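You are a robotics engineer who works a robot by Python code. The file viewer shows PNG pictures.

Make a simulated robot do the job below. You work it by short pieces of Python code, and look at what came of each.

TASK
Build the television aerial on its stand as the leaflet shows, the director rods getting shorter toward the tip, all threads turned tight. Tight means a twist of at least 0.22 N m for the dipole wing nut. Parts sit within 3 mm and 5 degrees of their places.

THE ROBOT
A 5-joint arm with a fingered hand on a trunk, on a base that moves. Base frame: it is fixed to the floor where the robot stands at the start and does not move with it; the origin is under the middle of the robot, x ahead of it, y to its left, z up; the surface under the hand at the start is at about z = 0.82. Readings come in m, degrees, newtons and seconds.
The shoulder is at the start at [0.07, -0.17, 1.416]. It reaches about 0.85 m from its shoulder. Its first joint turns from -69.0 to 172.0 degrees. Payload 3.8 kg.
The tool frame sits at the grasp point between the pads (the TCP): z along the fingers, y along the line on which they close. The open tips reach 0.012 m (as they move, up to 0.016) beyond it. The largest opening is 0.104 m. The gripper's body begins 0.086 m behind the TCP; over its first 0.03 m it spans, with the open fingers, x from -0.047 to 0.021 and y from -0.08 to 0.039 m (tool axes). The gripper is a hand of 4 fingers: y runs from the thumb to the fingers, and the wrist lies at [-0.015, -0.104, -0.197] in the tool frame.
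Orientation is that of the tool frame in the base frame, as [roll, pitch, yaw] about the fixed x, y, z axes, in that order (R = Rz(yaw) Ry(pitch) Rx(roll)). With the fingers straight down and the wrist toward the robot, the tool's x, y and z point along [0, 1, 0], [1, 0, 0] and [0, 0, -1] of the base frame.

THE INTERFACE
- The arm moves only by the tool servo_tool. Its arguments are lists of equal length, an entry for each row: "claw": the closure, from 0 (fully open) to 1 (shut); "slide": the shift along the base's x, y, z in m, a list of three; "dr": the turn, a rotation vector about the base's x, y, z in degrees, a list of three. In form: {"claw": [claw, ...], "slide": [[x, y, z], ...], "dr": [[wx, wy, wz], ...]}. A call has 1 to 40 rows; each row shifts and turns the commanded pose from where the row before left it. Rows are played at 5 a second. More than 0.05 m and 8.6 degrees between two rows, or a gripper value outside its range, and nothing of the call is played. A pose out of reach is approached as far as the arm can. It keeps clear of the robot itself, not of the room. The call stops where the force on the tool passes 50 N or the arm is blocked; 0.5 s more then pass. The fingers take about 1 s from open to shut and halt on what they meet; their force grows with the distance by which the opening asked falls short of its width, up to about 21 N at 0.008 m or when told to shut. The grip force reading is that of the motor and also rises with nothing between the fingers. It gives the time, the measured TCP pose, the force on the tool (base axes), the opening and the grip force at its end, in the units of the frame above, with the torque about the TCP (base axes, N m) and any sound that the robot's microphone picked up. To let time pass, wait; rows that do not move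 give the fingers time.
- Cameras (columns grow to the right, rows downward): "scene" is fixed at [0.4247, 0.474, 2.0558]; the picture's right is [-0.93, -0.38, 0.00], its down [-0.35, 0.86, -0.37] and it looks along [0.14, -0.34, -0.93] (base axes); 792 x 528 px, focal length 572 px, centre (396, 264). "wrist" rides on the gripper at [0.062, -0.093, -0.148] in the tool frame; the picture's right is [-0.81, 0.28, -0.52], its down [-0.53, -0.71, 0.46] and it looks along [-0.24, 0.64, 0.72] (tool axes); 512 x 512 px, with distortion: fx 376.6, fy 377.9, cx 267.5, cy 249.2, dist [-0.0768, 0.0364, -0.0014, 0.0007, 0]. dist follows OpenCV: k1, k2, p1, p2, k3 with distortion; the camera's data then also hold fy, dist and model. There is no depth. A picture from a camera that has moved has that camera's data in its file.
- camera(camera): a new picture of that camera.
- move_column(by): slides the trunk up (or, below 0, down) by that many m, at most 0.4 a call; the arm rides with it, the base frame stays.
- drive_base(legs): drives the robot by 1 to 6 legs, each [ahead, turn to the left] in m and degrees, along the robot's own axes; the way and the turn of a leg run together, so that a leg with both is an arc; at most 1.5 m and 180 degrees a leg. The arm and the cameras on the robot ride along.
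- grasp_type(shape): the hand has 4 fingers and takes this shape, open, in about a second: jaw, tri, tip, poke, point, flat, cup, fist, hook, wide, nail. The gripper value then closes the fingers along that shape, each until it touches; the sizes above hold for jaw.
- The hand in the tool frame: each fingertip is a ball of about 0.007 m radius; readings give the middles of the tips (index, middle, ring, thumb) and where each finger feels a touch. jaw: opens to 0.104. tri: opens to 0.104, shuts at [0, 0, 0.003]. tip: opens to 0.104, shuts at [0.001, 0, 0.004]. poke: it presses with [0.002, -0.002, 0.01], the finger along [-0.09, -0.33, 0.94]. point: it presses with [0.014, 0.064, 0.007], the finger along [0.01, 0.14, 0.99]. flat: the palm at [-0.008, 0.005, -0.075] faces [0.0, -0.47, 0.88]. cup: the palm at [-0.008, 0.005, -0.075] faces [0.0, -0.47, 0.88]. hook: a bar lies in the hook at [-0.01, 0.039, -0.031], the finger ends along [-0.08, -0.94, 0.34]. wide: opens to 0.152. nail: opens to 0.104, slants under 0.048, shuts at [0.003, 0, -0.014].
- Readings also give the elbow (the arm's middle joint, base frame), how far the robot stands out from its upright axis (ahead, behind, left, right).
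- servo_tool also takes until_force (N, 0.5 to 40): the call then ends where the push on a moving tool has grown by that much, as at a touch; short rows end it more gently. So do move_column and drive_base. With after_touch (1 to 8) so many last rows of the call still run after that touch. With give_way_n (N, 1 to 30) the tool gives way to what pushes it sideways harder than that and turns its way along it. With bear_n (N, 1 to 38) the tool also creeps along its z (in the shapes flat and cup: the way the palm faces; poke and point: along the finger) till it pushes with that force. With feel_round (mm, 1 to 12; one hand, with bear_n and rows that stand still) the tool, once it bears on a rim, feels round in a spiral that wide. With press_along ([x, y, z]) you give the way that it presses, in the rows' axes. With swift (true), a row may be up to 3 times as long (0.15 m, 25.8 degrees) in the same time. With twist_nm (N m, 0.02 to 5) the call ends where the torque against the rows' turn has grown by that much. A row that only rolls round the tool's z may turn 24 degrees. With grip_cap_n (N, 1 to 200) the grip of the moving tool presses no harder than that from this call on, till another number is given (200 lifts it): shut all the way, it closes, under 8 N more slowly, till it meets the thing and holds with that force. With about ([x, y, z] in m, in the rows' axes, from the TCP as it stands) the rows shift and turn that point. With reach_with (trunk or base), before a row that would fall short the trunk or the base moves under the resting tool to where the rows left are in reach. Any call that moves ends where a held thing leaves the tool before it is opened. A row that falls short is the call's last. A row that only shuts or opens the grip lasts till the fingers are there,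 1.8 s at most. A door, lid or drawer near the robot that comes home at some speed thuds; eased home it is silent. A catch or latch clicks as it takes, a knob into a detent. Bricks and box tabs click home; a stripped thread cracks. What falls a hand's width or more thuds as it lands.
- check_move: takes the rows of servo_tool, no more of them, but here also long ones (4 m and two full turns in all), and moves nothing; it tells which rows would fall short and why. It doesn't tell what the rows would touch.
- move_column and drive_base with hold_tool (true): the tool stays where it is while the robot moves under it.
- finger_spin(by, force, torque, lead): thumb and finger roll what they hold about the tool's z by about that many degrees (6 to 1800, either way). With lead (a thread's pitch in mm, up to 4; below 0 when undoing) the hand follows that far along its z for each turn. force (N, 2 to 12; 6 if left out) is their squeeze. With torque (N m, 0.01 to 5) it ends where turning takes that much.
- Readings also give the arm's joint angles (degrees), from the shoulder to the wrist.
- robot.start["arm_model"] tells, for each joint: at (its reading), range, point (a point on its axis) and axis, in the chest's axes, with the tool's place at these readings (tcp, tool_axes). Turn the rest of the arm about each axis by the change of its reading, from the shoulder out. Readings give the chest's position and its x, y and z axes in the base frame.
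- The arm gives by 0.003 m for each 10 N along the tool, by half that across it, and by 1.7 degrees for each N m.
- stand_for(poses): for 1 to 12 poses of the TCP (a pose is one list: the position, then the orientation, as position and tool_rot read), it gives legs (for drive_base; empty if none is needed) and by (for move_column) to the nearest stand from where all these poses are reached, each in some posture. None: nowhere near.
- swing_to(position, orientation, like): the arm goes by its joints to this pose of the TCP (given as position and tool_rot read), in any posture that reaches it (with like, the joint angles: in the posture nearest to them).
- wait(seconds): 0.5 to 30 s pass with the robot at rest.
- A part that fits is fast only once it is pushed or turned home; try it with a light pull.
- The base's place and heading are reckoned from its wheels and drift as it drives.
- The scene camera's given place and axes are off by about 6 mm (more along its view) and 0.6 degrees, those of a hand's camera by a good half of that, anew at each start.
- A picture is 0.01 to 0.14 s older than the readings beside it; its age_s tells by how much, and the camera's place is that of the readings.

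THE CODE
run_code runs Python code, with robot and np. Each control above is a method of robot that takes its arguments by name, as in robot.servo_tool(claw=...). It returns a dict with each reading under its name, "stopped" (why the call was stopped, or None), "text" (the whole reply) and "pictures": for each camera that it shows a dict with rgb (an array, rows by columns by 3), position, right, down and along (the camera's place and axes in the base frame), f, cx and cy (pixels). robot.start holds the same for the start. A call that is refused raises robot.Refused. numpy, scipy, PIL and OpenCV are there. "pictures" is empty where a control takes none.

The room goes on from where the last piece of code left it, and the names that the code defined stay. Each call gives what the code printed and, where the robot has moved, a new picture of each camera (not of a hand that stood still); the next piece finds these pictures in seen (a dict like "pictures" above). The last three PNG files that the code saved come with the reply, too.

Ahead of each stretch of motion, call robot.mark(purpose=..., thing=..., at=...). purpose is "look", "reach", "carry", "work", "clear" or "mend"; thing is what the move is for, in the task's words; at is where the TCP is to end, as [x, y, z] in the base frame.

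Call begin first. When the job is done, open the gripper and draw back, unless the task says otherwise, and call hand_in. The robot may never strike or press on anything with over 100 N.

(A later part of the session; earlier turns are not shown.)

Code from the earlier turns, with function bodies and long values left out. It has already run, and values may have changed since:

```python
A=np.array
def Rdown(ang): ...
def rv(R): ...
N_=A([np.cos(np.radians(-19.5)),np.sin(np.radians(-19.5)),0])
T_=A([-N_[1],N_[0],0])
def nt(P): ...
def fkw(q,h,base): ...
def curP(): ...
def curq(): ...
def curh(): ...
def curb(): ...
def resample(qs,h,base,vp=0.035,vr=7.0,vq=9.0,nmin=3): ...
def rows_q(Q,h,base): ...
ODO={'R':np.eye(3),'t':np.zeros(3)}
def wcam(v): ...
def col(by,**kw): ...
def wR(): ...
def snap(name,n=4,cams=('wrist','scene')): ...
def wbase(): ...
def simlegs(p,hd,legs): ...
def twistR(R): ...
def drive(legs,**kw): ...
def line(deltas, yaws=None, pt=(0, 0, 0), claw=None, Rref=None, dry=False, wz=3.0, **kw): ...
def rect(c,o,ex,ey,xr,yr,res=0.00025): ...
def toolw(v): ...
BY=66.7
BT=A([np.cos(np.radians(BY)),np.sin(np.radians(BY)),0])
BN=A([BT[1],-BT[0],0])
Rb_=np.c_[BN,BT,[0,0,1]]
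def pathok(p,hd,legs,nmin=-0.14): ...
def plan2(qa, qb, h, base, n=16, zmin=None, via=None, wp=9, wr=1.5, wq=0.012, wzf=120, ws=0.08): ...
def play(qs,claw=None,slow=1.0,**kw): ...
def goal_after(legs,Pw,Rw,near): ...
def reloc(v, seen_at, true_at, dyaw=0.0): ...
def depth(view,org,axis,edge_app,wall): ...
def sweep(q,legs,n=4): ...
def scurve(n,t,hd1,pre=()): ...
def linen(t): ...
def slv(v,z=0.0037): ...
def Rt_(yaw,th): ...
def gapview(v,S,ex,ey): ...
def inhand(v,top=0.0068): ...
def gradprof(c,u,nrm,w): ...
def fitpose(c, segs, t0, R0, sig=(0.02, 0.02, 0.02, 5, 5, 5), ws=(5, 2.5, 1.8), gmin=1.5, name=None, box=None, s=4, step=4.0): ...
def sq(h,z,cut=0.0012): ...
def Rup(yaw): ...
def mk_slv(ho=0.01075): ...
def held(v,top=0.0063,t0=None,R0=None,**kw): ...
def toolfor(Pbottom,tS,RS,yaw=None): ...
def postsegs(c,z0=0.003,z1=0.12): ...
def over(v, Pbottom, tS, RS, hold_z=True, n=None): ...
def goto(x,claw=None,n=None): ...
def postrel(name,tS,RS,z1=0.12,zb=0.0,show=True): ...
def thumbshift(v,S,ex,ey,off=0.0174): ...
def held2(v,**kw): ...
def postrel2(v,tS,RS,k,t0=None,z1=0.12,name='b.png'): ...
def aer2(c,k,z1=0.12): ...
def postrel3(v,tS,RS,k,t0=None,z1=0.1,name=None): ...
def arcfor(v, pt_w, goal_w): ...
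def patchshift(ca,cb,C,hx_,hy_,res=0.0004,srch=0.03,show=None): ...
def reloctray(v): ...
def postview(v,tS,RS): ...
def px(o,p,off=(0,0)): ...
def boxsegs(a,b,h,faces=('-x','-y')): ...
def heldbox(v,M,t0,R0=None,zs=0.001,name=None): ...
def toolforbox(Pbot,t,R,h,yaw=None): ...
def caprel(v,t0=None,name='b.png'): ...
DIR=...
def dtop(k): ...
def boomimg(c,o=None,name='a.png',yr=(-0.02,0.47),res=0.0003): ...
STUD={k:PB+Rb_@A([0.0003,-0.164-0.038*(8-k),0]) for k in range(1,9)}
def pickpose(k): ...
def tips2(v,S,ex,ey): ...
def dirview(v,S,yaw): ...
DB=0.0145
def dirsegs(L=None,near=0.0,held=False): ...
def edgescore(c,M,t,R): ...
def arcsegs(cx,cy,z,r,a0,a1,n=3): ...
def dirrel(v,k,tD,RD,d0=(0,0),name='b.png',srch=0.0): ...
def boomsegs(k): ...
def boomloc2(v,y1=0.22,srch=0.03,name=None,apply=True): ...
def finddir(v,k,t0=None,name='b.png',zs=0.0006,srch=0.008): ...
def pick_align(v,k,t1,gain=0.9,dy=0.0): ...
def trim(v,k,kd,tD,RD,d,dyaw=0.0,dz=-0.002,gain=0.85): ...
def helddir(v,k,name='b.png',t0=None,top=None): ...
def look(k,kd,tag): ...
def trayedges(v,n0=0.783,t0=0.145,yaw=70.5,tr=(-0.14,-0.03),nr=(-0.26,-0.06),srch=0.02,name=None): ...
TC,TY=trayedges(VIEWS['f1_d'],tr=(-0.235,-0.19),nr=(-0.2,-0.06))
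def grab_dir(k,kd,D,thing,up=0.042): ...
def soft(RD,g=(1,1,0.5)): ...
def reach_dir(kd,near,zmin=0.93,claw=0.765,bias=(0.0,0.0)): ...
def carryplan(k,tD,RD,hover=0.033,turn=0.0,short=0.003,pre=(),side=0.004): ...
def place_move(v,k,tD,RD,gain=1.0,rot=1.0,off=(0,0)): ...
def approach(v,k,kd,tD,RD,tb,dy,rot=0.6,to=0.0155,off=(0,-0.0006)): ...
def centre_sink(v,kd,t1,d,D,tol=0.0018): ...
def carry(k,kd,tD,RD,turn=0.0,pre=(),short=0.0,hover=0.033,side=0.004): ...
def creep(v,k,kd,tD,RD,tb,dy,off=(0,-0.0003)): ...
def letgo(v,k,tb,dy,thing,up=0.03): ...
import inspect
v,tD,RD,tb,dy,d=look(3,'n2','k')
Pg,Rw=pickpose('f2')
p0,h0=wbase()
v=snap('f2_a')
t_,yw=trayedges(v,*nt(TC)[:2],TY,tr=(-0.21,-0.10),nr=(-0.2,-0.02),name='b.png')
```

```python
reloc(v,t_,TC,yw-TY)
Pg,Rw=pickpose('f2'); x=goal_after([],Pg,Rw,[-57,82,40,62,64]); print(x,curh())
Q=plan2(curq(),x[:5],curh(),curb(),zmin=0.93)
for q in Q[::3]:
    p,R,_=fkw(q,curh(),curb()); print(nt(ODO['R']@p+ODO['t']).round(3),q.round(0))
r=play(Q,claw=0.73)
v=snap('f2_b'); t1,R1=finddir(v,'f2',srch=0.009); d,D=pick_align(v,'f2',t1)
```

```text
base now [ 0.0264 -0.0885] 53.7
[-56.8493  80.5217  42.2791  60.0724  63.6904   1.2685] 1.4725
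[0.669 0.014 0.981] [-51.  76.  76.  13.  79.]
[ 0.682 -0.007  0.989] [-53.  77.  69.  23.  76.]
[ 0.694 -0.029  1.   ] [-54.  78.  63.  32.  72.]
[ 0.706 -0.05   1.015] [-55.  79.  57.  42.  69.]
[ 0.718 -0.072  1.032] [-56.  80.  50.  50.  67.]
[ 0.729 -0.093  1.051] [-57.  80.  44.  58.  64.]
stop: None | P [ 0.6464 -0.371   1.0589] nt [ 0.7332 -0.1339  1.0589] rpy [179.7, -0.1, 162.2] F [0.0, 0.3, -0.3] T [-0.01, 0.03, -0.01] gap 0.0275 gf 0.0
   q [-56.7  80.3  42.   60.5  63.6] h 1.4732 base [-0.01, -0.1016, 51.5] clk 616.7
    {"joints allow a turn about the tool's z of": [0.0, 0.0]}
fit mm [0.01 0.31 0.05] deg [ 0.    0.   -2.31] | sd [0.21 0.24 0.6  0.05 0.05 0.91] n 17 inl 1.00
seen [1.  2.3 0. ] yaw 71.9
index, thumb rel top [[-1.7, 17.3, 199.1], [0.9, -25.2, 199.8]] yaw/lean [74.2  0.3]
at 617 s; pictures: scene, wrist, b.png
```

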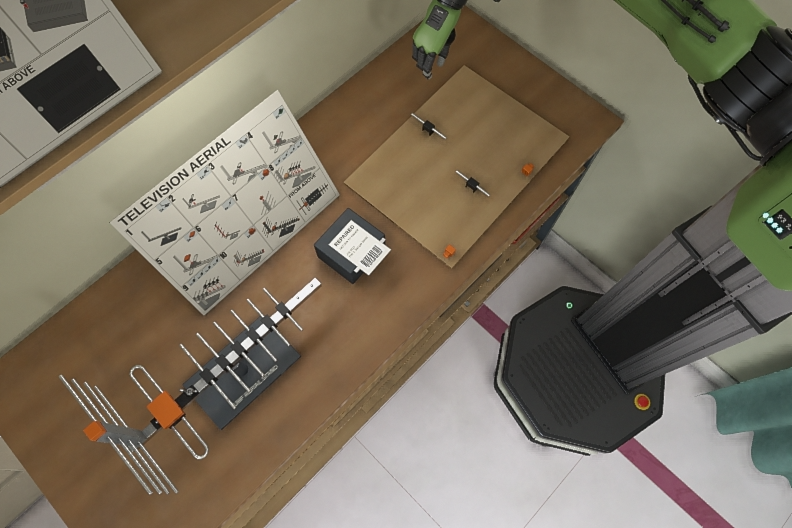

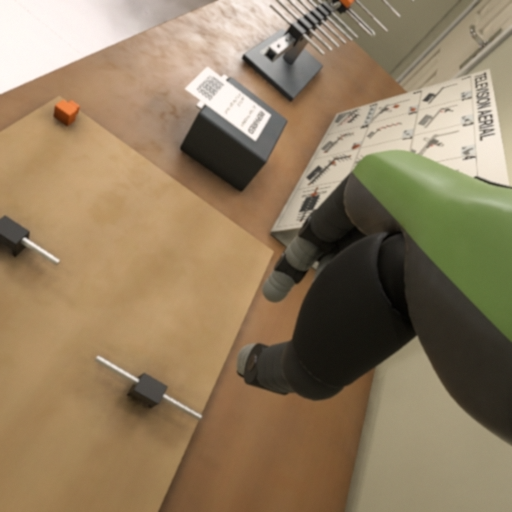

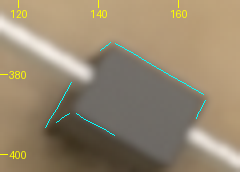

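```python
c=wcam(v); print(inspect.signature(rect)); 
def onplane(c,uv,z):
    import cv2
    K=A([[c['f'],0,c['cx']],[0,c.get('fy',c['f']),c['cy']],[0,0,1]]); xy=cv2.undistortPoints(A(uv,float).reshape(-1,1,2),K,A(c.get('dist',[0]*5),float)).reshape(-1,2)
    dd=xy[:,:1]*A(c['right'])+xy[:,1:]*A(c['down'])+A(c['along']); o=A(c['position']); return o+dd*((z-o[2])/dd[:,2:])
try:
    E=onplane(c,[[97,357.5],[201,416]],0.8522); print(nt(E[0]),nt(E[1]),np.linalg.norm(E[1]-E[0]),np.degrees(np.arctan2(*(E[1]-E[0])[[1,0]]))+90)
except Exception as e: print(e,c.keys())
r=col(-(D[:,2].mean()-0.016))
v=snap('f2_c'); t1,R1=finddir(v,'f2',srch=0.009); d,D=pick_align(v,'f2',t1)
```

```text
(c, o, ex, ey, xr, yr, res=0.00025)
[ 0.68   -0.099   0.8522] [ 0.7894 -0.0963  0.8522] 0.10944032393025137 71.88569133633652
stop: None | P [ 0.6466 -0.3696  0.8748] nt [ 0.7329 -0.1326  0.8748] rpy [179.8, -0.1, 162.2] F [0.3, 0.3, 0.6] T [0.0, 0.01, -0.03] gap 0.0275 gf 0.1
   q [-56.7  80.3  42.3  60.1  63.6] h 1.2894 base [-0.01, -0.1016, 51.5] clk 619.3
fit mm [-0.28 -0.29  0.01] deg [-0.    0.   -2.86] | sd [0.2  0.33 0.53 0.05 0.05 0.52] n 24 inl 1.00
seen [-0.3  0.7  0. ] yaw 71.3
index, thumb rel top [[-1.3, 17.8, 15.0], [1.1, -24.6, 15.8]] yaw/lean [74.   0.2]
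at 619 s; pictures: scene, wrist, b.png
```

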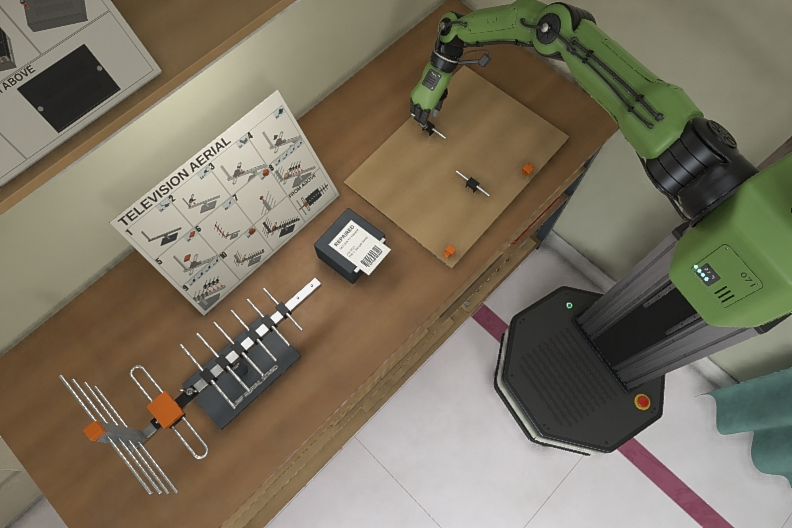

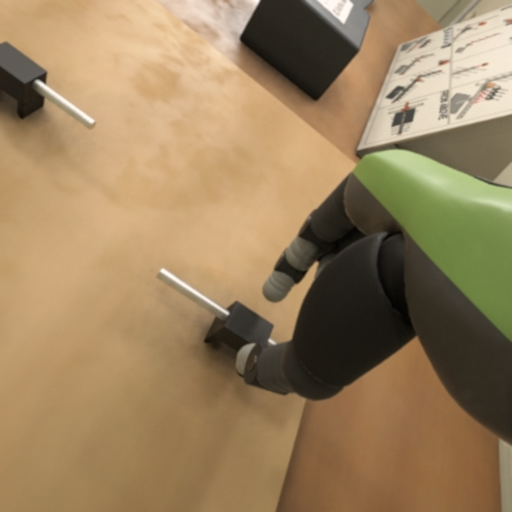

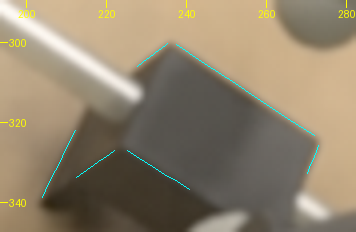

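```python
DIR['f2']=(0.733,-0.1006,71.7,0.11)
reloc(v,t1,dtop('f2'))
dl=ODO['R'].T@(d*0.9); line([dl*s for s in (0.5,1)],yaws=[-1.0,-2.0])
v=snap('f2_c2'); t1,R1=finddir(v,'f2',srch=0.004,name=None); d,D=pick_align(v,'f2',t1)
if np.abs(nt(d)[:2]).max()<0.0025: v,t1,D=centre_sink(v,'f2',t1,d,D,tol=0.0026)
```

```text
base now [ 0.0265 -0.0888] 53.69
yaw/lean [(np.float64(72.2), np.float64(0.2)), (np.float64(71.2), np.float64(0.6)), (np.float64(70.3), np.float64(1.1)), (np.float64(70.3), np.float64(1.1))] max dq 1.1
stop: None | P [ 0.6472 -0.3685  0.8746] nt [ 0.7331 -0.1313  0.8746] rpy [179.8, -1.1, 160.7] F [-1.1, 0.6, 1.1] T [0.04, -0.02, -0.06] gap 0.0275 gf 0.0
   q [-56.5  80.4  42.2  60.1  65.6] h 1.2892 base [-0.01, -0.1016, 51.5] clk 620.0
    {"joints allow a turn about the tool's z of": [0.0, 0.0]}
fit mm [0.12 0.08 0.02] deg [-0.    0.   -0.75] | sd [0.18 0.33 0.53 0.05 0.05 0.51] n 24 inl 1.00
seen [1.1 0.1 0. ] yaw 71.0
index, thumb rel top [[-0.6, 20.4, 14.4], [0.8, -22.1, 15.0]] yaw/lean [72.6  1.1]
base now [ 0.0264 -0.0876] 53.69
stop: None | P [ 0.6461 -0.3683  0.8557] nt [ 0.732  -0.1315  0.8557] rpy [179.7, -1.0, 160.6] F [-0.9, 0.5, 0.1] T [0.0, 0.01, -0.02] gap 0.0275 gf 0.0
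   q [-56.5  80.3  42.5  59.6  65.5] h 1.2701 base [-0.01, -0.1016, 51.5] clk 622.1
fit mm [ 0.23 -0.08 -0.01] deg [-0.   0.  -0.6] | sd [0.18 0.34 0.49 0.05 0.05 0.45] n 27 inl 0.96
seen [-0.8 -1.1  0. ] yaw 71.1
index, thumb rel top [[-0.8, 21.1, -5.5], [0.4, -21.4, -4.8]] yaw/lean [72.4  0.9]
by TCP -0.0034999999999999476
at 622 s; pictures: scene, wrist
```

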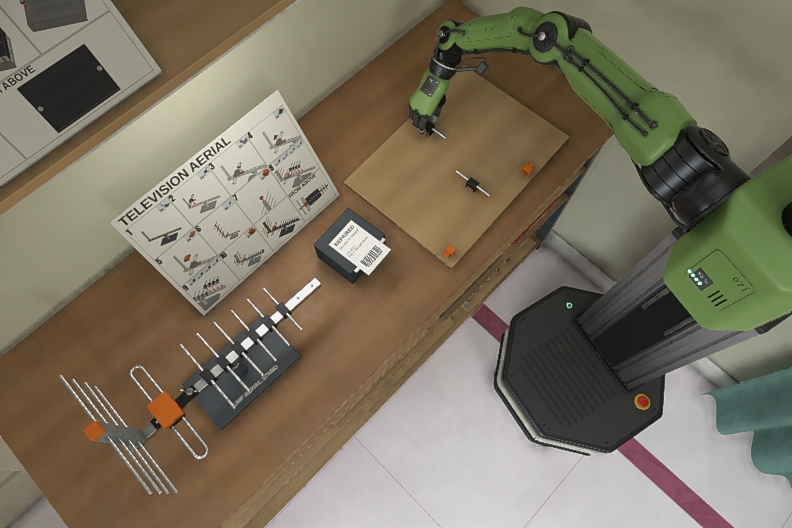

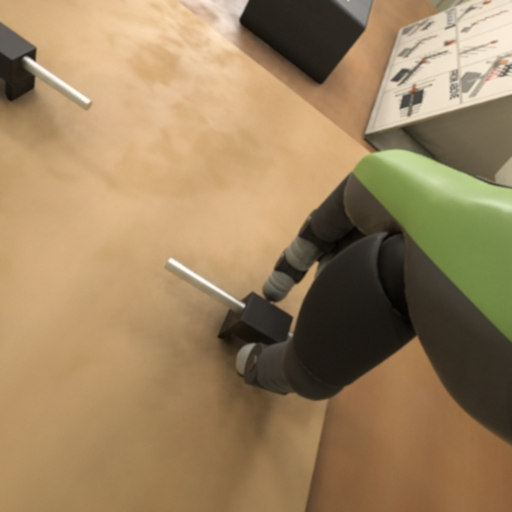

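```python
v,tD,RD=grab_dir(2,'f2',D,'seventh director rod',up=0.125)
for pre in ([[0.06,14]],[[0.06,15]],[[0.05,13]]):
    legs,x=carryplan(2,tD,soft(RD,(0.4,1,0.5)),turn=0,pre=pre,short=0.005,side=0.005)
```

```text
stop: None | P [ 0.6462 -0.3684  0.8555] nt [ 0.7321 -0.1316  0.8555] rpy [179.7, -0.9, 160.5] F [0.6, -0.4, 0.4] T [0.0, -0.01, 0.0] gap 0.0166 gf 9.7
   q [-56.5  80.3  42.5  59.5  65.5] h 1.27 base [-0.01, -0.1016, 51.5] clk 623.8
    {'mean force': [0.01, -0.11, -0.08], 'touch': [[0.0012, 0.008, 0.0042], None, None, [-0.0002, -0.0094, 0.0024]], "joints allow a turn about the tool's z of": [0.0, 0.0]}
stop: None | P [ 0.6467 -0.3695  0.9788] nt [ 0.7329 -0.1324  0.9788] rpy [179.7, -1.0, 160.5] F [-0.5, 0.4, 0.2] T [-0.02, -0.04, -0.03] gap 0.0166 gf 10.1
   q [-56.5  80.4  42.5  59.7  65.6] h 1.393 base [-0.01, -0.1016, 51.5] clk 625.8
    {'touch': [[0.0008, 0.0084, 0.004], None, None, [-0.0005, -0.0098, 0.0022]]}
[[0.001, 0.0129, 0.0036], [-0.0082, -0.0016, -0.057], [-0.0248, -0.0037, -0.066], [0.0, -0.0148, 0.002]] [[0.0008, 0.0084, 0.004], None, None, [-0.0005, -0.0098, 0.0022]]
   in hand: top [-1.  -0.2  1.7] tilt [-3.1 -1.7  1. ] scores [45.2, 45.2, 45.2, 45.2, 31.9, 30.6]
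[[0.06, 14.0], [0.1, 0.0]] [-51.843  95.259  79.767  10.359  97.173   1.394] base [0.042 0.071] 67.7
[[0.06, 15.0], [0.092, 0.0]] [-51.9    95.034  78.28   11.226  97.735   1.393] base [0.039 0.063] 68.7
[[0.05, 13.0], [0.116, 0.0]] [-51.784  95.847  80.99    9.757  96.975   1.393] base [0.043 0.077] 66.7
at 626 s; pictures: scene, wrist, b.png
```

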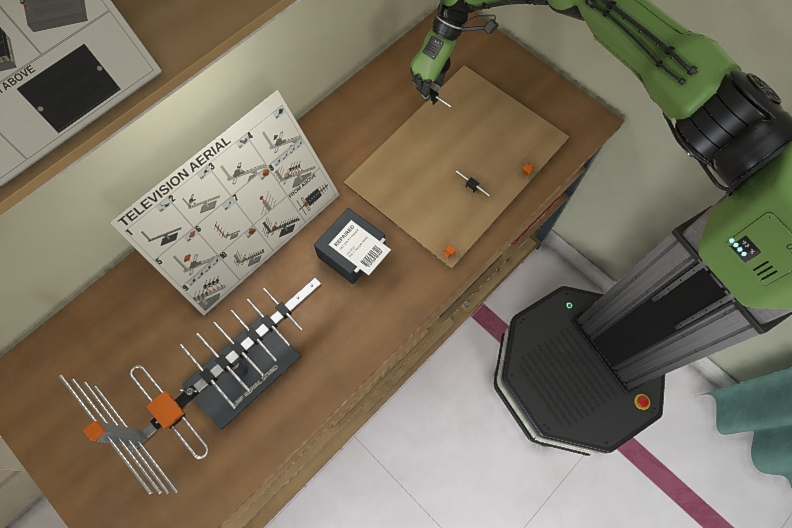

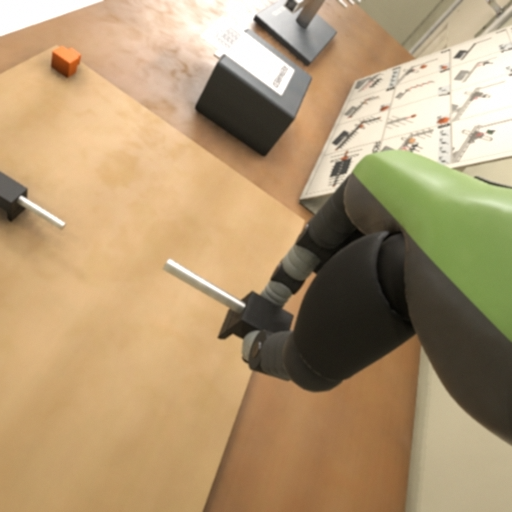

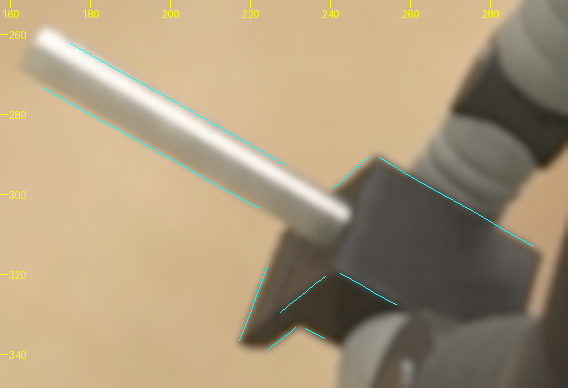

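```python
v,tD,RD,tb,dy,d=carry(2,'f2',tD,soft(RD,(0.4,1,0.5)),turn=0,pre=[[0.06,15]],short=0.004,side=0.004)
```

```text
[[0.06, 15.0], [0.092, 0.0]] [-51.902  95.194  78.462  11.044  97.895   1.392] base [0.039 0.063] 68.7
stop: None | P [ 0.6913 -0.1473  0.9847] nt [0.7008 0.0919 0.9847] rpy [178.7, -1.3, 139.2] F [-0.4, 0.1, 0.2] T [-0.01, 0.0, 0.0] gap 0.0154 gf 10.2
   q [-51.7  95.   78.7  10.7  97.8] h 1.3935 base [-0.01, -0.1016, 51.5] clk 628.0
    {'touch': [[0.0008, 0.0079, 0.0046], None, None, [0.0006, -0.0094, 0.0035]], "joints allow a turn about the tool's z of": [0.0, 0.0]}
stop: None | P [0.7465 0.1806 0.9836] nt [0.6434 0.4194 0.9836] rpy [178.9, -1.3, 154.8] F [0.3, -0.3, 0.0] T [0.0, 0.0, 0.01] gap 0.0154 gf 9.9
   q [-51.8  95.   78.6  10.9  97.8] h 1.3939 base [0.0559, 0.0393, 67.5] clk 630.4
    {'touch': [[0.0013, 0.0082, 0.0037], None, None, [0.0008, -0.0099, 0.0033]]}
   base by wheels [0.0382 0.0655] hd 69.2 | by command [0.0387 0.063 ] hd 68.7
   in hand: top [-1.2 -0.6  1.8] tilt [-1.3 -1.7 -0.3] scores [42.7, 42.7, 42.7, 42.6, 31.8, 31.6]
fit mm [ 0.6   0.93 -2.65] deg [ 0.    0.   -0.05] | sd [0.25 0.18 0.67 0.05 0.05 0.26] n 54 inl 1.00
stud seen [ 2.2 -0.3 -2.7] | clip seat rel stud [ 1.7 -5.7 35. ] tilt [ 0.  0. -1.]
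at 630 s; pictures: scene, wrist, c.png, b.png
```

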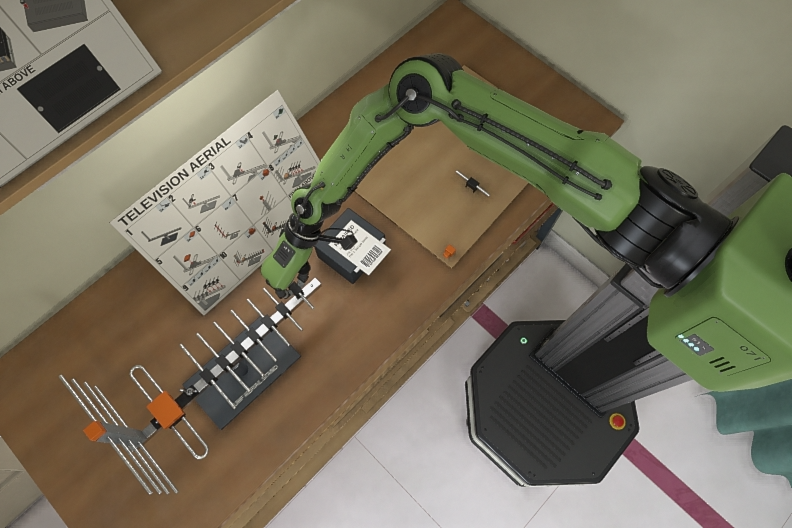

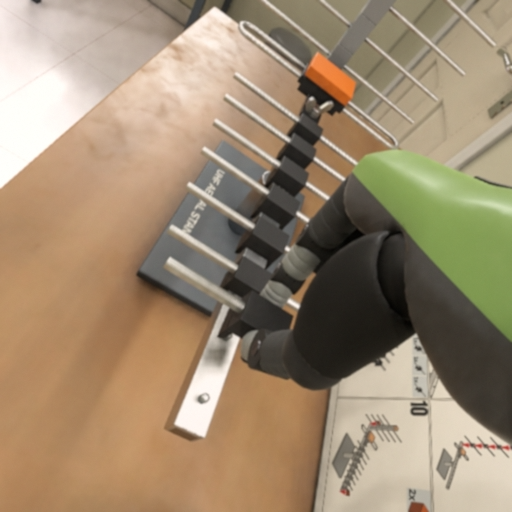

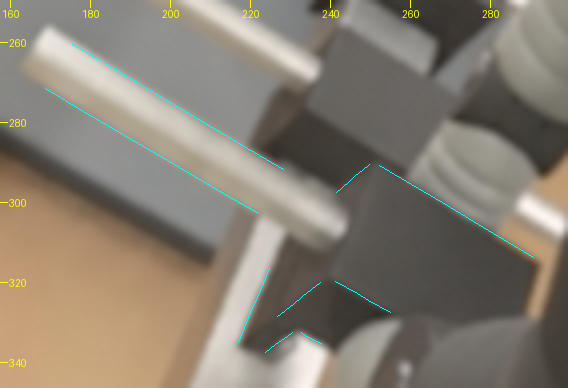

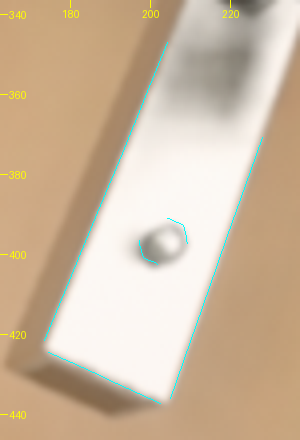

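```python
def dirrel(v,k,tD,RD,d0=(0,0),name='b.png',srch=0.0):
    c=wcam(v); M=boomsegs(k); t0=STUD[k]+BN*d0[0]+BT*d0[1]-A([0,0,0.0006])
    if srch:
        G=np.arange(-srch,srch+1e-9,0.0007)
        dx=max(G,key=lambda x:edgescore(c,M[:2],t0+BN*x,Rup(BY))); dy=max(G,key=lambda y:edgescore(c,M[2:],t0+BN*dx+BT*y,Rup(BY))); t0=t0+BN*dx+BT*dy
    t,R=fitpose(c,M,t0,Rup(BY),sig=(0.02,0.02,0.0004,0.05,0.05,1),ws=(2.5,1.5,1.2),step=1.2,name=name)
    o,Rt=toolw(v); bot=o+Rt@(tD+RD@A([0,0,-DB])); d=(bot-t)@Rb_
    print('stud seen',((t-STUD[k])@Rb_*1000).round(1),'| clip seat rel stud',(d*1000).round(1),'tilt',(np.degrees(rv(Rt@RD@R.T))@Rb_).round(1))
    return t,twistR(R@Rup(0).T@Rdown(0))[0]-BY,d
tb,dy,d=dirrel(v,2,tD,RD,srch=0.006)
v,tD,RD,tb,dy,d=approach(v,2,'f2',tD,RD,tb,dy,off=(0,-0.0010))
```

```text
fit mm [-0.    0.46 -0.45] deg [ 0.    0.   -0.14] | sd [0.2  0.11 0.37 0.05 0.05 0.26] n 54 inl 1.00
stud seen [ 1.7 -0.6 -1. ] | clip seat rel stud [ 2.2 -5.3 33.4] tilt [ 0.   0.  -0.9]
base now [0.038  0.0624] 68.82
shift [ -2.2   4.3 -32.4] turn [-0.  -0.   0.5] q [-51.79  95.77  78.74  11.06  98.14   1.36] rise of the hand 0.0033
stop: None | P [0.7456 0.1845 0.99  ] nt [0.6412 0.4228 0.99  ] rpy [178.8, -1.3, 155.2] F [-0.5, 0.0, -0.3] T [0.0, -0.03, -0.02] gap 0.0154 gf 10.0
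   q [-51.7  95.9  78.7  11.   98.3] h 1.3949 base [0.0559, 0.0392, 67.5] clk 631.4
    {'touch': [[0.0015, 0.0075, 0.0033], None, None, [0.0001, -0.0098, 0.0031]], "joints allow a turn about the tool's z of": [0.0, 0.0]}
stop: None | P [0.7449 0.1827 0.9692] nt [0.6412 0.4209 0.9692] rpy [178.8, -1.4, 155.2] F [0.0, 0.0, -0.1] T [-0.01, 0.01, 0.03] gap 0.0154 gf 9.8
   q [-51.7  95.8  78.6  11.2  98.3] h 1.3733 base [0.0559, 0.0392, 67.5] clk 632.2
    {'touch': [[0.0014, 0.0081, 0.0042], None, None, [0.001, -0.0101, 0.0028]]}
   in hand: top [-1.2 -0.6  1.8] tilt [-1.4 -1.7 -0.3] scores [36.5, 36.4, 36.4, 36.4, 29.8, 27.3]
fit mm [ 0.08 -0.   -0.48] deg [0.   0.   0.13] | sd [0.19 0.11 0.35 0.05 0.05 0.24] n 55 inl 1.00
stud seen [ 1.4 -0.8 -1.1] | clip seat rel stud [ 0.4 -2.  19.6] tilt [ 0.2  0.1 -0.5]
at 632 s; pictures: scene, wrist, c.png, b.png
```

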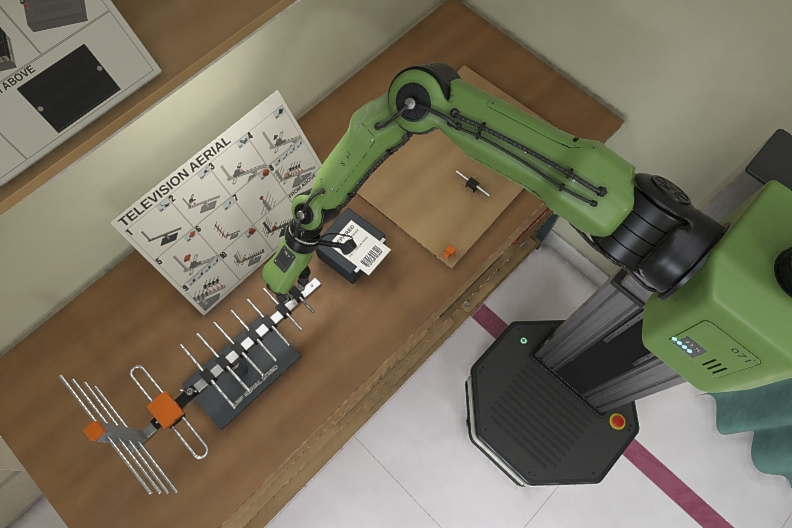

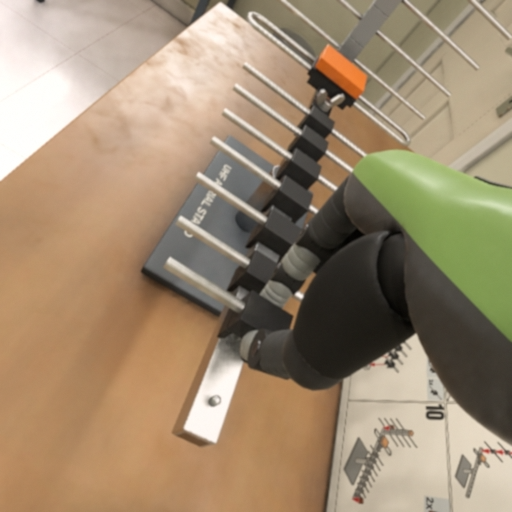

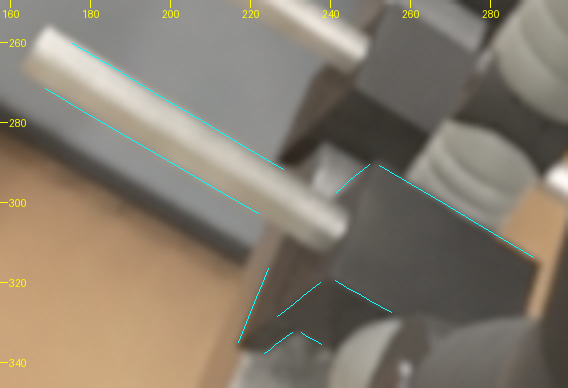

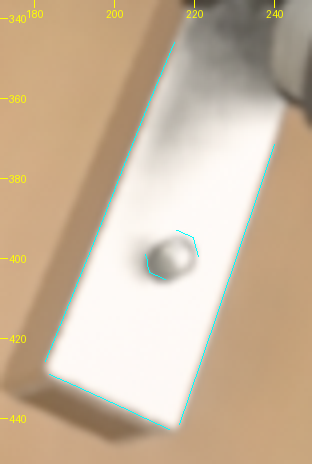

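```python
v,tD,RD,tb,dy,d=creep(v,2,'f2',tD,RD,tb,dy,off=(0,-0.0007))
if abs(d[0])<0.0016 and -0.0015<d[1]<0.0005:
    robot.mark(purpose='work',thing='seventh director rod',at=(curP()-[0,0,0.019]).tolist())
    r=col(-d[2]-0.002,until_force=5)
    v,tD,RD,tb,dy,d=look(2,'f2','j')
```

```text
base now [0.0368 0.0633] 68.66
[0.0008 0.0532]
stop: None | P [0.7462 0.1854 0.9694] nt [0.6415 0.4239 0.9694] rpy [178.7, -1.4, 155.5] F [-0.1, 0.1, -0.8] T [0.02, -0.03, -0.01] gap 0.0154 gf 10.1
   q [-51.7  95.8  78.7  11.1  98.2] h 1.374 base [0.056, 0.0377, 67.5] clk 632.8
    {'touch': [[0.0006, 0.0081, 0.0038], None, None, [0.0014, -0.0097, 0.0028]]}
   base by wheels [0.0357 0.0639] hd 68.8 | by command [0.0368 0.0641] hd 68.7
   in hand: top [-1.3 -0.6  1.8] tilt [-1.4 -1.7 -0.3] scores [36.7, 36.6, 36.6, 36.6, 27.1, 27.1]
fit mm [-0.14  0.41 -0.53] deg [ 0.    0.   -0.09] | sd [0.19 0.11 0.35 0.05 0.05 0.24] n 55 inl 1.00
stud seen [ 1.2  1.  -1.1] | clip seat rel stud [-0.1 -0.1 18.5] tilt [ 0.1 -0.  -0.3]
stop: the force on the tool changed by as much as was asked; the commanded pose is now the measured one | P [0.7458 0.1842 0.9514] nt [0.6415 0.4226 0.9514] rpy [178.8, -1.4, 155.3] F [1.3, -0.7, 2.0] T [0.01, -0.01, 0.01] gap 0.0154 gf 9.7
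   q [-51.8  95.9  78.7  11.1  98.3] h 1.3567 base [0.056, 0.0377, 67.5] clk 634.9
    {'touch': [[0.0011, 0.0082, 0.0037], None, None, [0.0006, -0.0094, 0.0031]], 'heard': 'snap'}
   in hand: top [-1.1 -0.5  1.8] tilt [-1.7 -1.6 -0. ] scores [45.0, 44.8, 44.8, 44.8, 31.7, 29.6]
fit mm [ 0.19  0.33 -0.69] deg [ 0.01  0.01 -0.07] | sd [0.19 0.11 0.34 0.05 0.05 0.24] n 57 inl 1.00
stud seen [-0.6 -0.5 -1.3] | clip seat rel stud [ 0.1 -0.2  0.8] tilt [-0.2  0.1 -0.1]
at 635 s; pictures: scene, wrist, c.png
```

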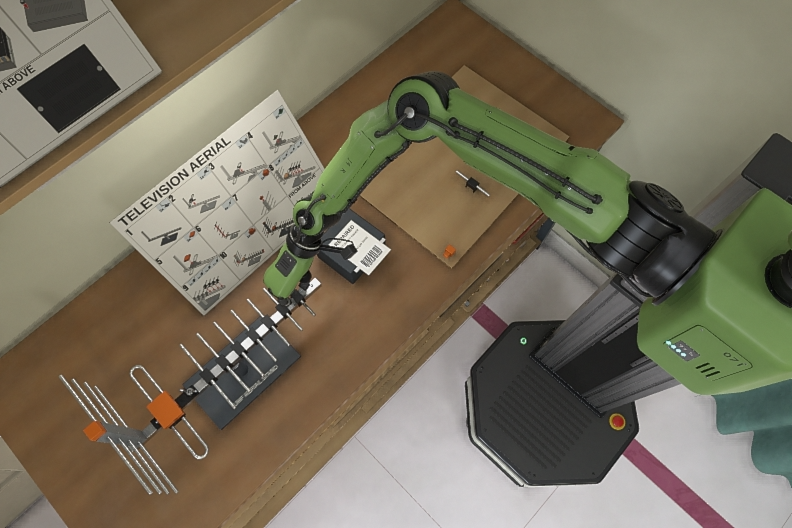

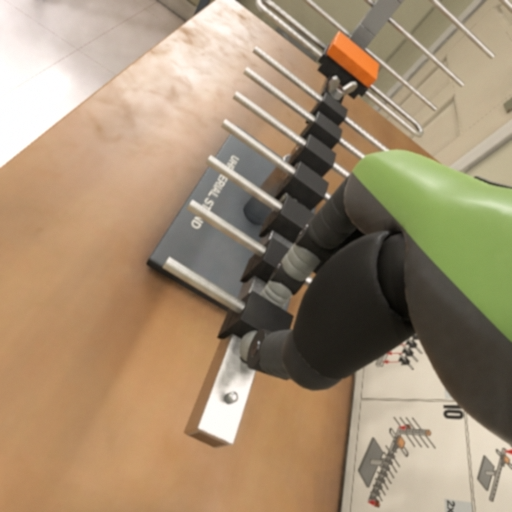

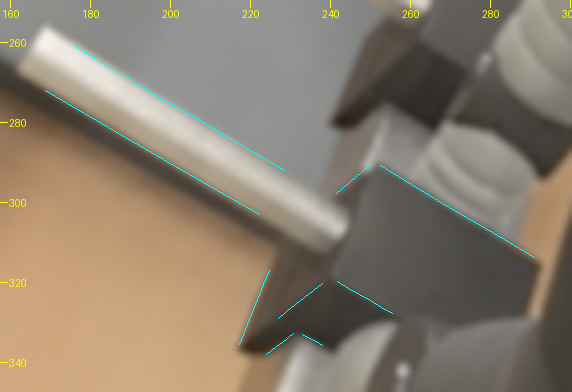

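```python
reloc(v,tb,STUD[2],dy)
Pg,Rw=pickpose('n4'); Pp,Rp=toolforbox(STUD[1],tD,RD,DB); p0,h0=wbase()
for legs in ([[-0.15,0]],[[-0.15,-6]],[[-0.13,-6]],[[-0.11,-6]],[[-0.15,-10]],[[-0.13,-10]],[[-0.10,-10]],[[-0.07,-10]],[[-0.07,-5]],[[-0.15,-14]],[[-0.12,-14]],[[0,0]]):
    p,hd=simlegs(p0,h0,legs); out=[]
    for P_,R_,near in ((Pg,Rw,[-58,51,62,35,42]),(Pp,Rp,[-52,100,78,11,100])):
        try: out.append(goal_after(legs,P_,R_,near).round(2).tolist())
        except ValueError: out.append(None)
    print(legs,nt(p)[:2].round(3),round(hd,1),*out)
```

```text
base now [0.0364 0.0632] 68.79
[[-0.15, 0]] [ 0.032 -0.087] 68.8 [-53.98, 46.93, 62.06, 29.37, 45.57, 1.47] [-51.68, 114.97, 69.6, 20.15, 117.26, 1.25]
[[-0.15, -6]] [ 0.024 -0.086] 62.8 [-56.55, 54.67, 71.25, 24.44, 48.38, 1.44] [-49.22, 125.4, 68.13, 26.17, 123.06, 1.18]
[[-0.13, -6]] [ 0.026 -0.066] 62.8 [-56.77, 52.92, 68.64, 27.19, 46.62, 1.44] [-49.53, 121.91, 72.06, 22.06, 119.56, 1.21]
[[-0.11, -6]] [ 0.027 -0.046] 62.8 [-56.98, 51.3, 65.93, 30.02, 44.99, 1.45] [-49.81, 118.44, 75.23, 18.75, 116.08, 1.24]
[[-0.15, -10]] [ 0.019 -0.086] 58.8 [-57.64, 60.1, 76.28, 21.84, 50.46, 1.42] [-46.37, 133.01, 64.53, 33.65, 127.73, 1.11]
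[[-0.13, -10]] [ 0.021 -0.066] 58.8 [-57.97, 58.16, 73.93, 24.36, 48.5, 1.43] [-47.08, 129.2, 70.34, 27.38, 123.88, 1.16]
[[-0.1, -10]] [ 0.025 -0.036] 58.8 [-58.43, 55.51, 70.21, 28.33, 45.82, 1.43] [-47.95, 123.83, 76.43, 20.77, 118.46, 1.2]
[[-0.07, -10]] [ 0.028 -0.006] 58.8 [-58.88, 53.14, 66.29, 32.5, 43.42, 1.44] [-48.71, 118.52, 80.8, 16.01, 113.12, 1.24]
[[-0.07, -5]] [ 0.031 -0.007] 63.8 [-56.93, 47.27, 58.6, 36.91, 41.78, 1.46] [-50.63, 109.69, 79.6, 13.47, 108.08, 1.29]
[[-0.15, -14]] [ 0.014 -0.085] 54.8 [-58.32, 65.72, 80.62, 19.69, 52.71, 1.4] None
[[-0.12, -14]] [ 0.018 -0.055] 54.8 [-58.96, 62.59, 77.43, 23.17, 49.54, 1.41] [-43.74, 135.36, 68.9, 33.14, 127.24, 1.1]
[[0, 0]] [0.036 0.063] 68.8 [-54.32, 38.55, 36.74, 54.93, 37.18, 1.46] [-51.57, 88.82, 79.03, 10.75, 91.1, 1.39]
at 635 s; pictures: none, as the robot has not moved
```

```python
letgo(v,2,tb,dy,'seventh director rod',up=0.128)
v=snap('n4_a')
robot.mark(purpose='reach',thing='eighth director rod',at=Pg.tolist())
x=goal_after([],Pg,Rw,[-54,38,37,55,37]); print(x,curh())
Q=plan2(curq(),x[:5],curh(),curb(),zmin=0.93)
for q in Q[::2]:
    p,R,_=fkw(q,curh(),curb()); print(nt(ODO['R']@p+ODO['t']).round(3),q.round(0))
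sl,dr=rows_q(resample(Q,curh(),curb(),vp=0.035,vr=7,vq=9),curh(),curb()); print(robot.check_move(claw=[0]*len(sl),slide=sl,dr=dr)['text'])
```

```text
base now [0.0375 0.0629] 68.86
stop: None | P [0.7447 0.1856 0.9508] nt [0.64   0.4235 0.9508] rpy [178.8, -1.4, 155.3] F [-0.4, 0.3, 0.4] T [0.0, -0.04, 0.01] gap 0.0208 gf 0.0
   q [-51.7  95.8  78.7  11.   98.2] h 1.3567 base [0.056, 0.0377, 67.5] clk 636.4
    {'mean force': [-0.46, -0.42, 0.44], 'touch': [[0.0014, 0.0288, -0.0028], None, None, None], "joints allow a turn about the tool's z of": [0.0, 0.0]}
[[-0.0004, 0.0169, 0.0049], [-0.0084, -0.0029, -0.054], [-0.0244, -0.0074, -0.0579], [0.0003, -0.0191, 0.0028]] [[0.0014, 0.0288, -0.0028], None, None, None]
stop: None | P [0.7453 0.1854 1.0783] nt [0.6407 0.4236 1.0783] rpy [178.7, -1.5, 155.4] F [0.1, 0.1, 0.2] T [-0.01, 0.01, -0.01] gap 0.0189 gf 0.1
   q [-51.7  95.8  78.7  11.1  98.2] h 1.4836 base [0.056, 0.0377, 67.5] clk 638.4
[-54.2727  38.1069  36.6935  54.9143  36.7999   1.462 ] 1.4836
[0.626 0.448 1.079] [-52.  96.  79.  11.  98.]
[0.619 0.389 1.036] [-53.  87.  78.  15.  87.]
[0.61  0.328 0.997] [-54.  79.  77.  19.  77.]
[0.6   0.265 0.966] [-56.  72.  74.  24.  67.]
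[0.591 0.202 0.946] [-59.  66.  70.  31.  59.]
[0.581 0.139 0.935] [-61.  61.  65.  39.  52.]
[0.575 0.077 0.93 ] [-62.  55.  58.  47.  46.]
[0.566 0.014 0.909] [-60.  47.  49.  52.  41.]
[ 0.549 -0.047  0.876] [-54.  38.  37.  55.  37.]
every row is in reach
fingertips at the last pose, as now bent (base frame): [[0.502, -0.233, 0.87], [0.503, -0.255, 0.923], [0.517, -0.265, 0.93], [0.489, -0.267, 0.872]]
at 638 s; pictures: scene, wrist
```

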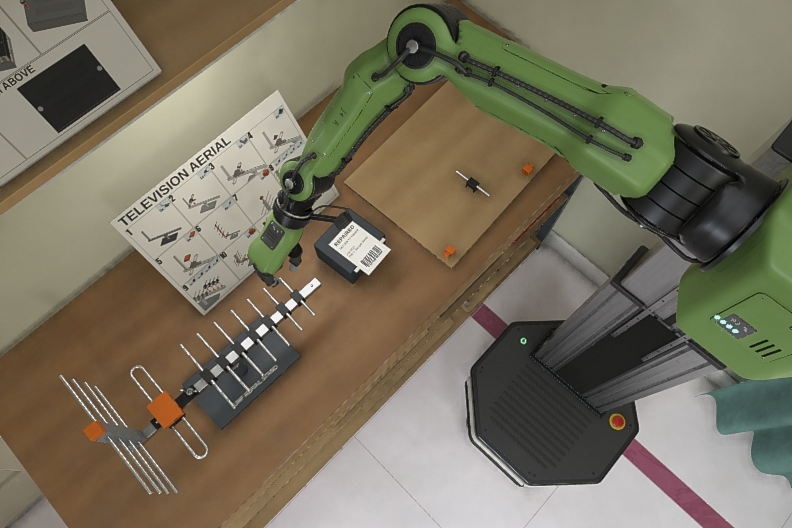

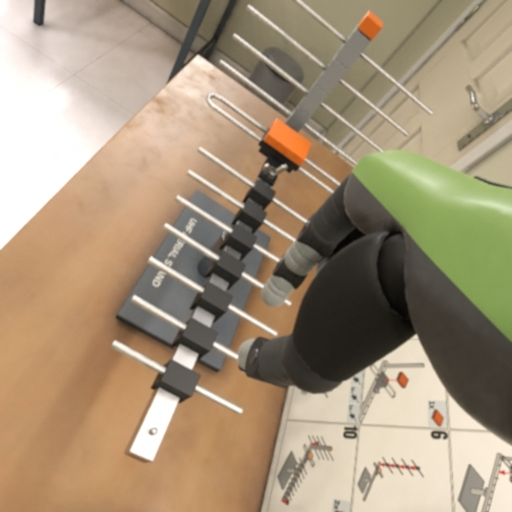

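```python
v,t1,d,D=reach_dir('n4',[-54,38,37,55,37],claw=0.73,bias=(-0.002,0.002))
```

```text
[-54.2825  37.9775  37.3417  54.2737  36.6704   1.4639] 1.4836
stop: None | P [ 0.4951 -0.2473  0.874 ] nt [ 0.5493 -0.0678  0.874 ] rpy [179.5, 0.1, 158.8] F [0.4, 0.1, 0.3] T [-0.04, 0.03, -0.02] gap 0.0238 gf 0.1
   q [-53.6  37.7  35.9  55.4  36.6] h 1.4848 base [0.056, 0.0377, 67.5] clk 642.3
    {"joints allow a turn about the tool's z of": [0.0, 0.0]}
fit mm [ 0.01 -0.16 -0.19] deg [-0.    0.   -0.39] | sd [0.2  0.32 0.52 0.05 0.05 0.51] n 24 inl 1.00
seen [-2.  -2.2 -0.2] yaw 70.1
index, thumb rel top [[0.1, 21.1, 14.2], [-0.8, -21.4, 16.1]] yaw/lean [70.2  0.4]
at 642 s; pictures: scene, wrist, b.png
```

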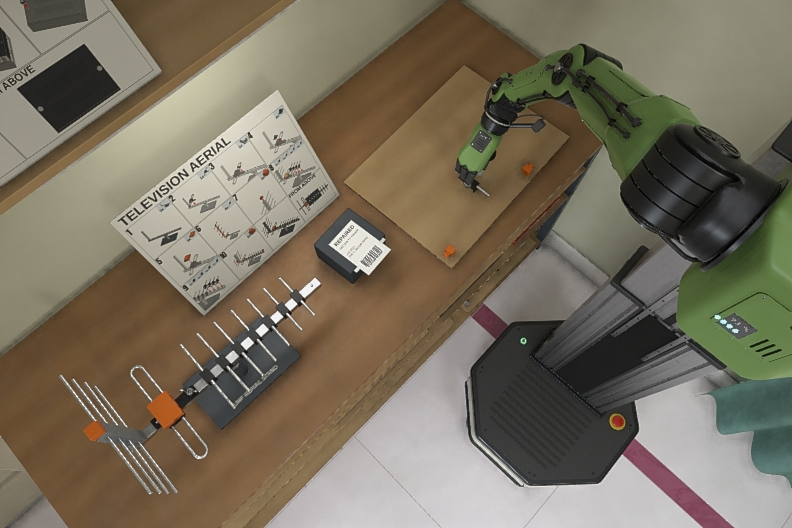

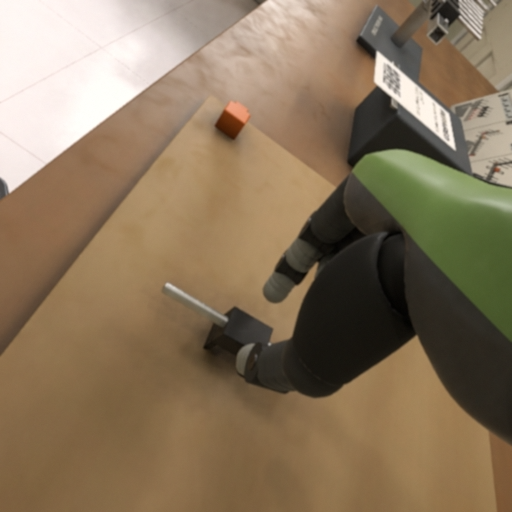

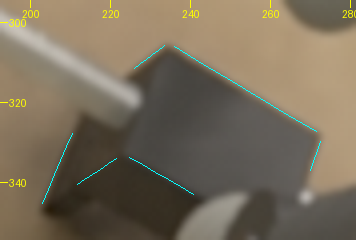

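```python
ODOs={k:np.copy(w) for k,w in ODO.items()}
v,t1,D=centre_sink(v,'n4',t1,d,D)
if abs(D[:,1].mean())<0.002 and abs(D[:,0].mean())<0.0022 and -0.0065<D[0,2]<-0.003:
    v,tD,RD=grab_dir(1,'n4',D,'eighth director rod',up=min(0.024,1.487-curh()))
```

```text
base now [0.0413 0.0656] 68.86
stop: None | P [ 0.4958 -0.2481  0.8542] nt [ 0.5502 -0.0684  0.8542] rpy [179.7, 0.3, 158.8] F [0.1, -0.9, 1.1] T [0.0, -0.04, 0.01] gap 0.0238 gf 0.0
   q [-53.6  37.7  35.8  55.2  36.4] h 1.4658 base [0.056, 0.0377, 67.5] clk 644.0
fit mm [ 0.05  0.03 -0.23] deg [-0.    0.    0.32] | sd [0.21 0.35 0.5  0.05 0.05 0.47] n 24 inl 1.00
seen [ 3.1  3.  -0.4] yaw 70.8
index, thumb rel top [[-0.3, 17.7, -6.0], [-1.2, -24.8, -3.9]] yaw/lean [70.2  0.3]
by TCP -0.0050000000000000044
at 644 s; pictures: scene, wrist
```

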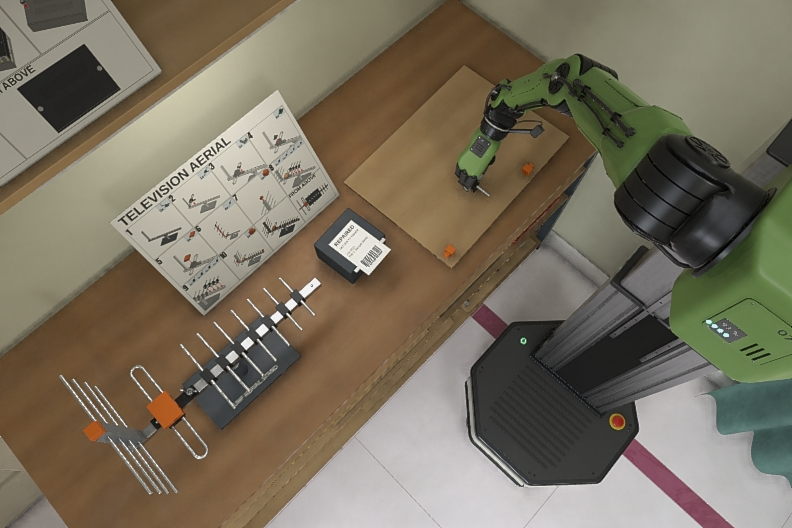

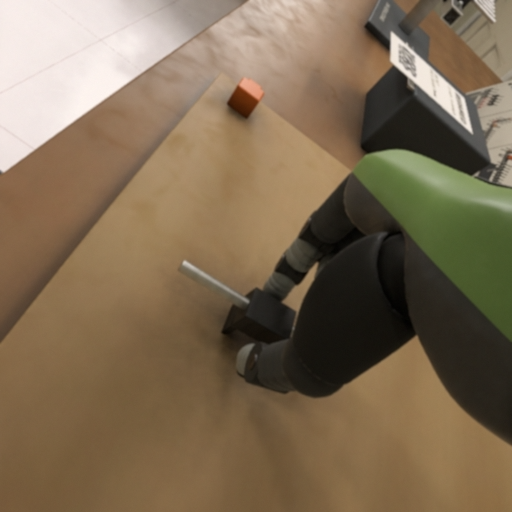

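```python
drive([[0.0025,0]])
v=snap('n4_e'); t1,R1=finddir(v,'n4',t1,srch=0.005,name=None); D=tips2(v,t1,N_,T_); D[:,2]=(D[:,2].mean()+curP()[2]-0.003-0.8562)/2
if abs(D[:,1].mean())<0.0026 and abs(D[:,0].mean())<0.0025 and -0.0065<D[0,2]<-0.003:
    v,tD,RD=grab_dir(1,'n4',D,'eighth director rod',up=min(0.024,1.487-curh()))
```

```text
stop: None | P [ 0.4954 -0.2463  0.8537] nt [ 0.5492 -0.0668  0.8537] rpy [179.7, 0.3, 158.8] F [-0.1, 0.5, -0.4] T [0.0, 0.0, -0.01] gap 0.0238 gf 0.1
   q [-53.6  37.7  36.   55.1  36.5] h 1.4645 base [0.0619, 0.0393, 67.4] clk 644.8
   base by wheels [0.0407 0.0682] hd 68.9 | by command [0.041 0.068] hd 68.9
fit mm [ 0.14  0.01 -0.32] deg [-0.    0.    0.42] | sd [0.2  0.35 0.51 0.05 0.05 0.48] n 26 inl 1.00
seen [ 3.2  2.  -0.7] yaw 70.9
index, thumb rel top [[-0.4, 20.4, -6.4], [-1.3, -22.1, -4.3]] yaw/lean [70.3  0.4]
stop: None | P [ 0.4957 -0.2462  0.8538] nt [ 0.5495 -0.0666  0.8538] rpy [179.7, 0.3, 158.8] F [0.5, 0.8, -0.1] T [0.0, 0.01, 0.0] gap 0.0148 gf 9.3
   q [-53.6  37.7  36.   55.1  36.5] h 1.4645 base [0.0618, 0.0393, 67.4] clk 646.1
    {'mean force': [-0.01, -0.01, -0.06], 'touch': [[-0.0003, 0.0082, 0.0041], None, None, [-0.0004, -0.0101, 0.0031]], "joints allow a turn about the tool's z of": [0.0, 0.0]}
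stop: None | P [ 0.4952 -0.2461  0.8759] nt [ 0.5489 -0.0667  0.8759] rpy [179.7, 0.2, 158.8] F [0.2, -0.2, -0.2] T [0.03, 0.01, -0.01] gap 0.0148 gf 9.5
   q [-53.7  37.8  36.1  55.2  36.5] h 1.4873 base [0.0618, 0.0393, 67.4] clk 647.1
    {'touch': [[-0.0005, 0.0077, 0.0038], None, None, [-0.0005, -0.0094, 0.0028]]}
[[0.0014, 0.0135, 0.0044], [-0.0091, -0.0033, -0.0579], [-0.0251, -0.0051, -0.0656], [0.0003, -0.0155, 0.0028]] [[-0.0005, 0.0077, 0.0038], None, None, [-0.0005, -0.0094, 0.0028]]
   in hand: top [ 0.  -0.6  2.8] tilt [-2.6 -0.1  1.9] scores [39.6, 39.5, 39.5, 39.5, 29.0, 26.0]
at 647 s; pictures: scene, wrist, b.png
```

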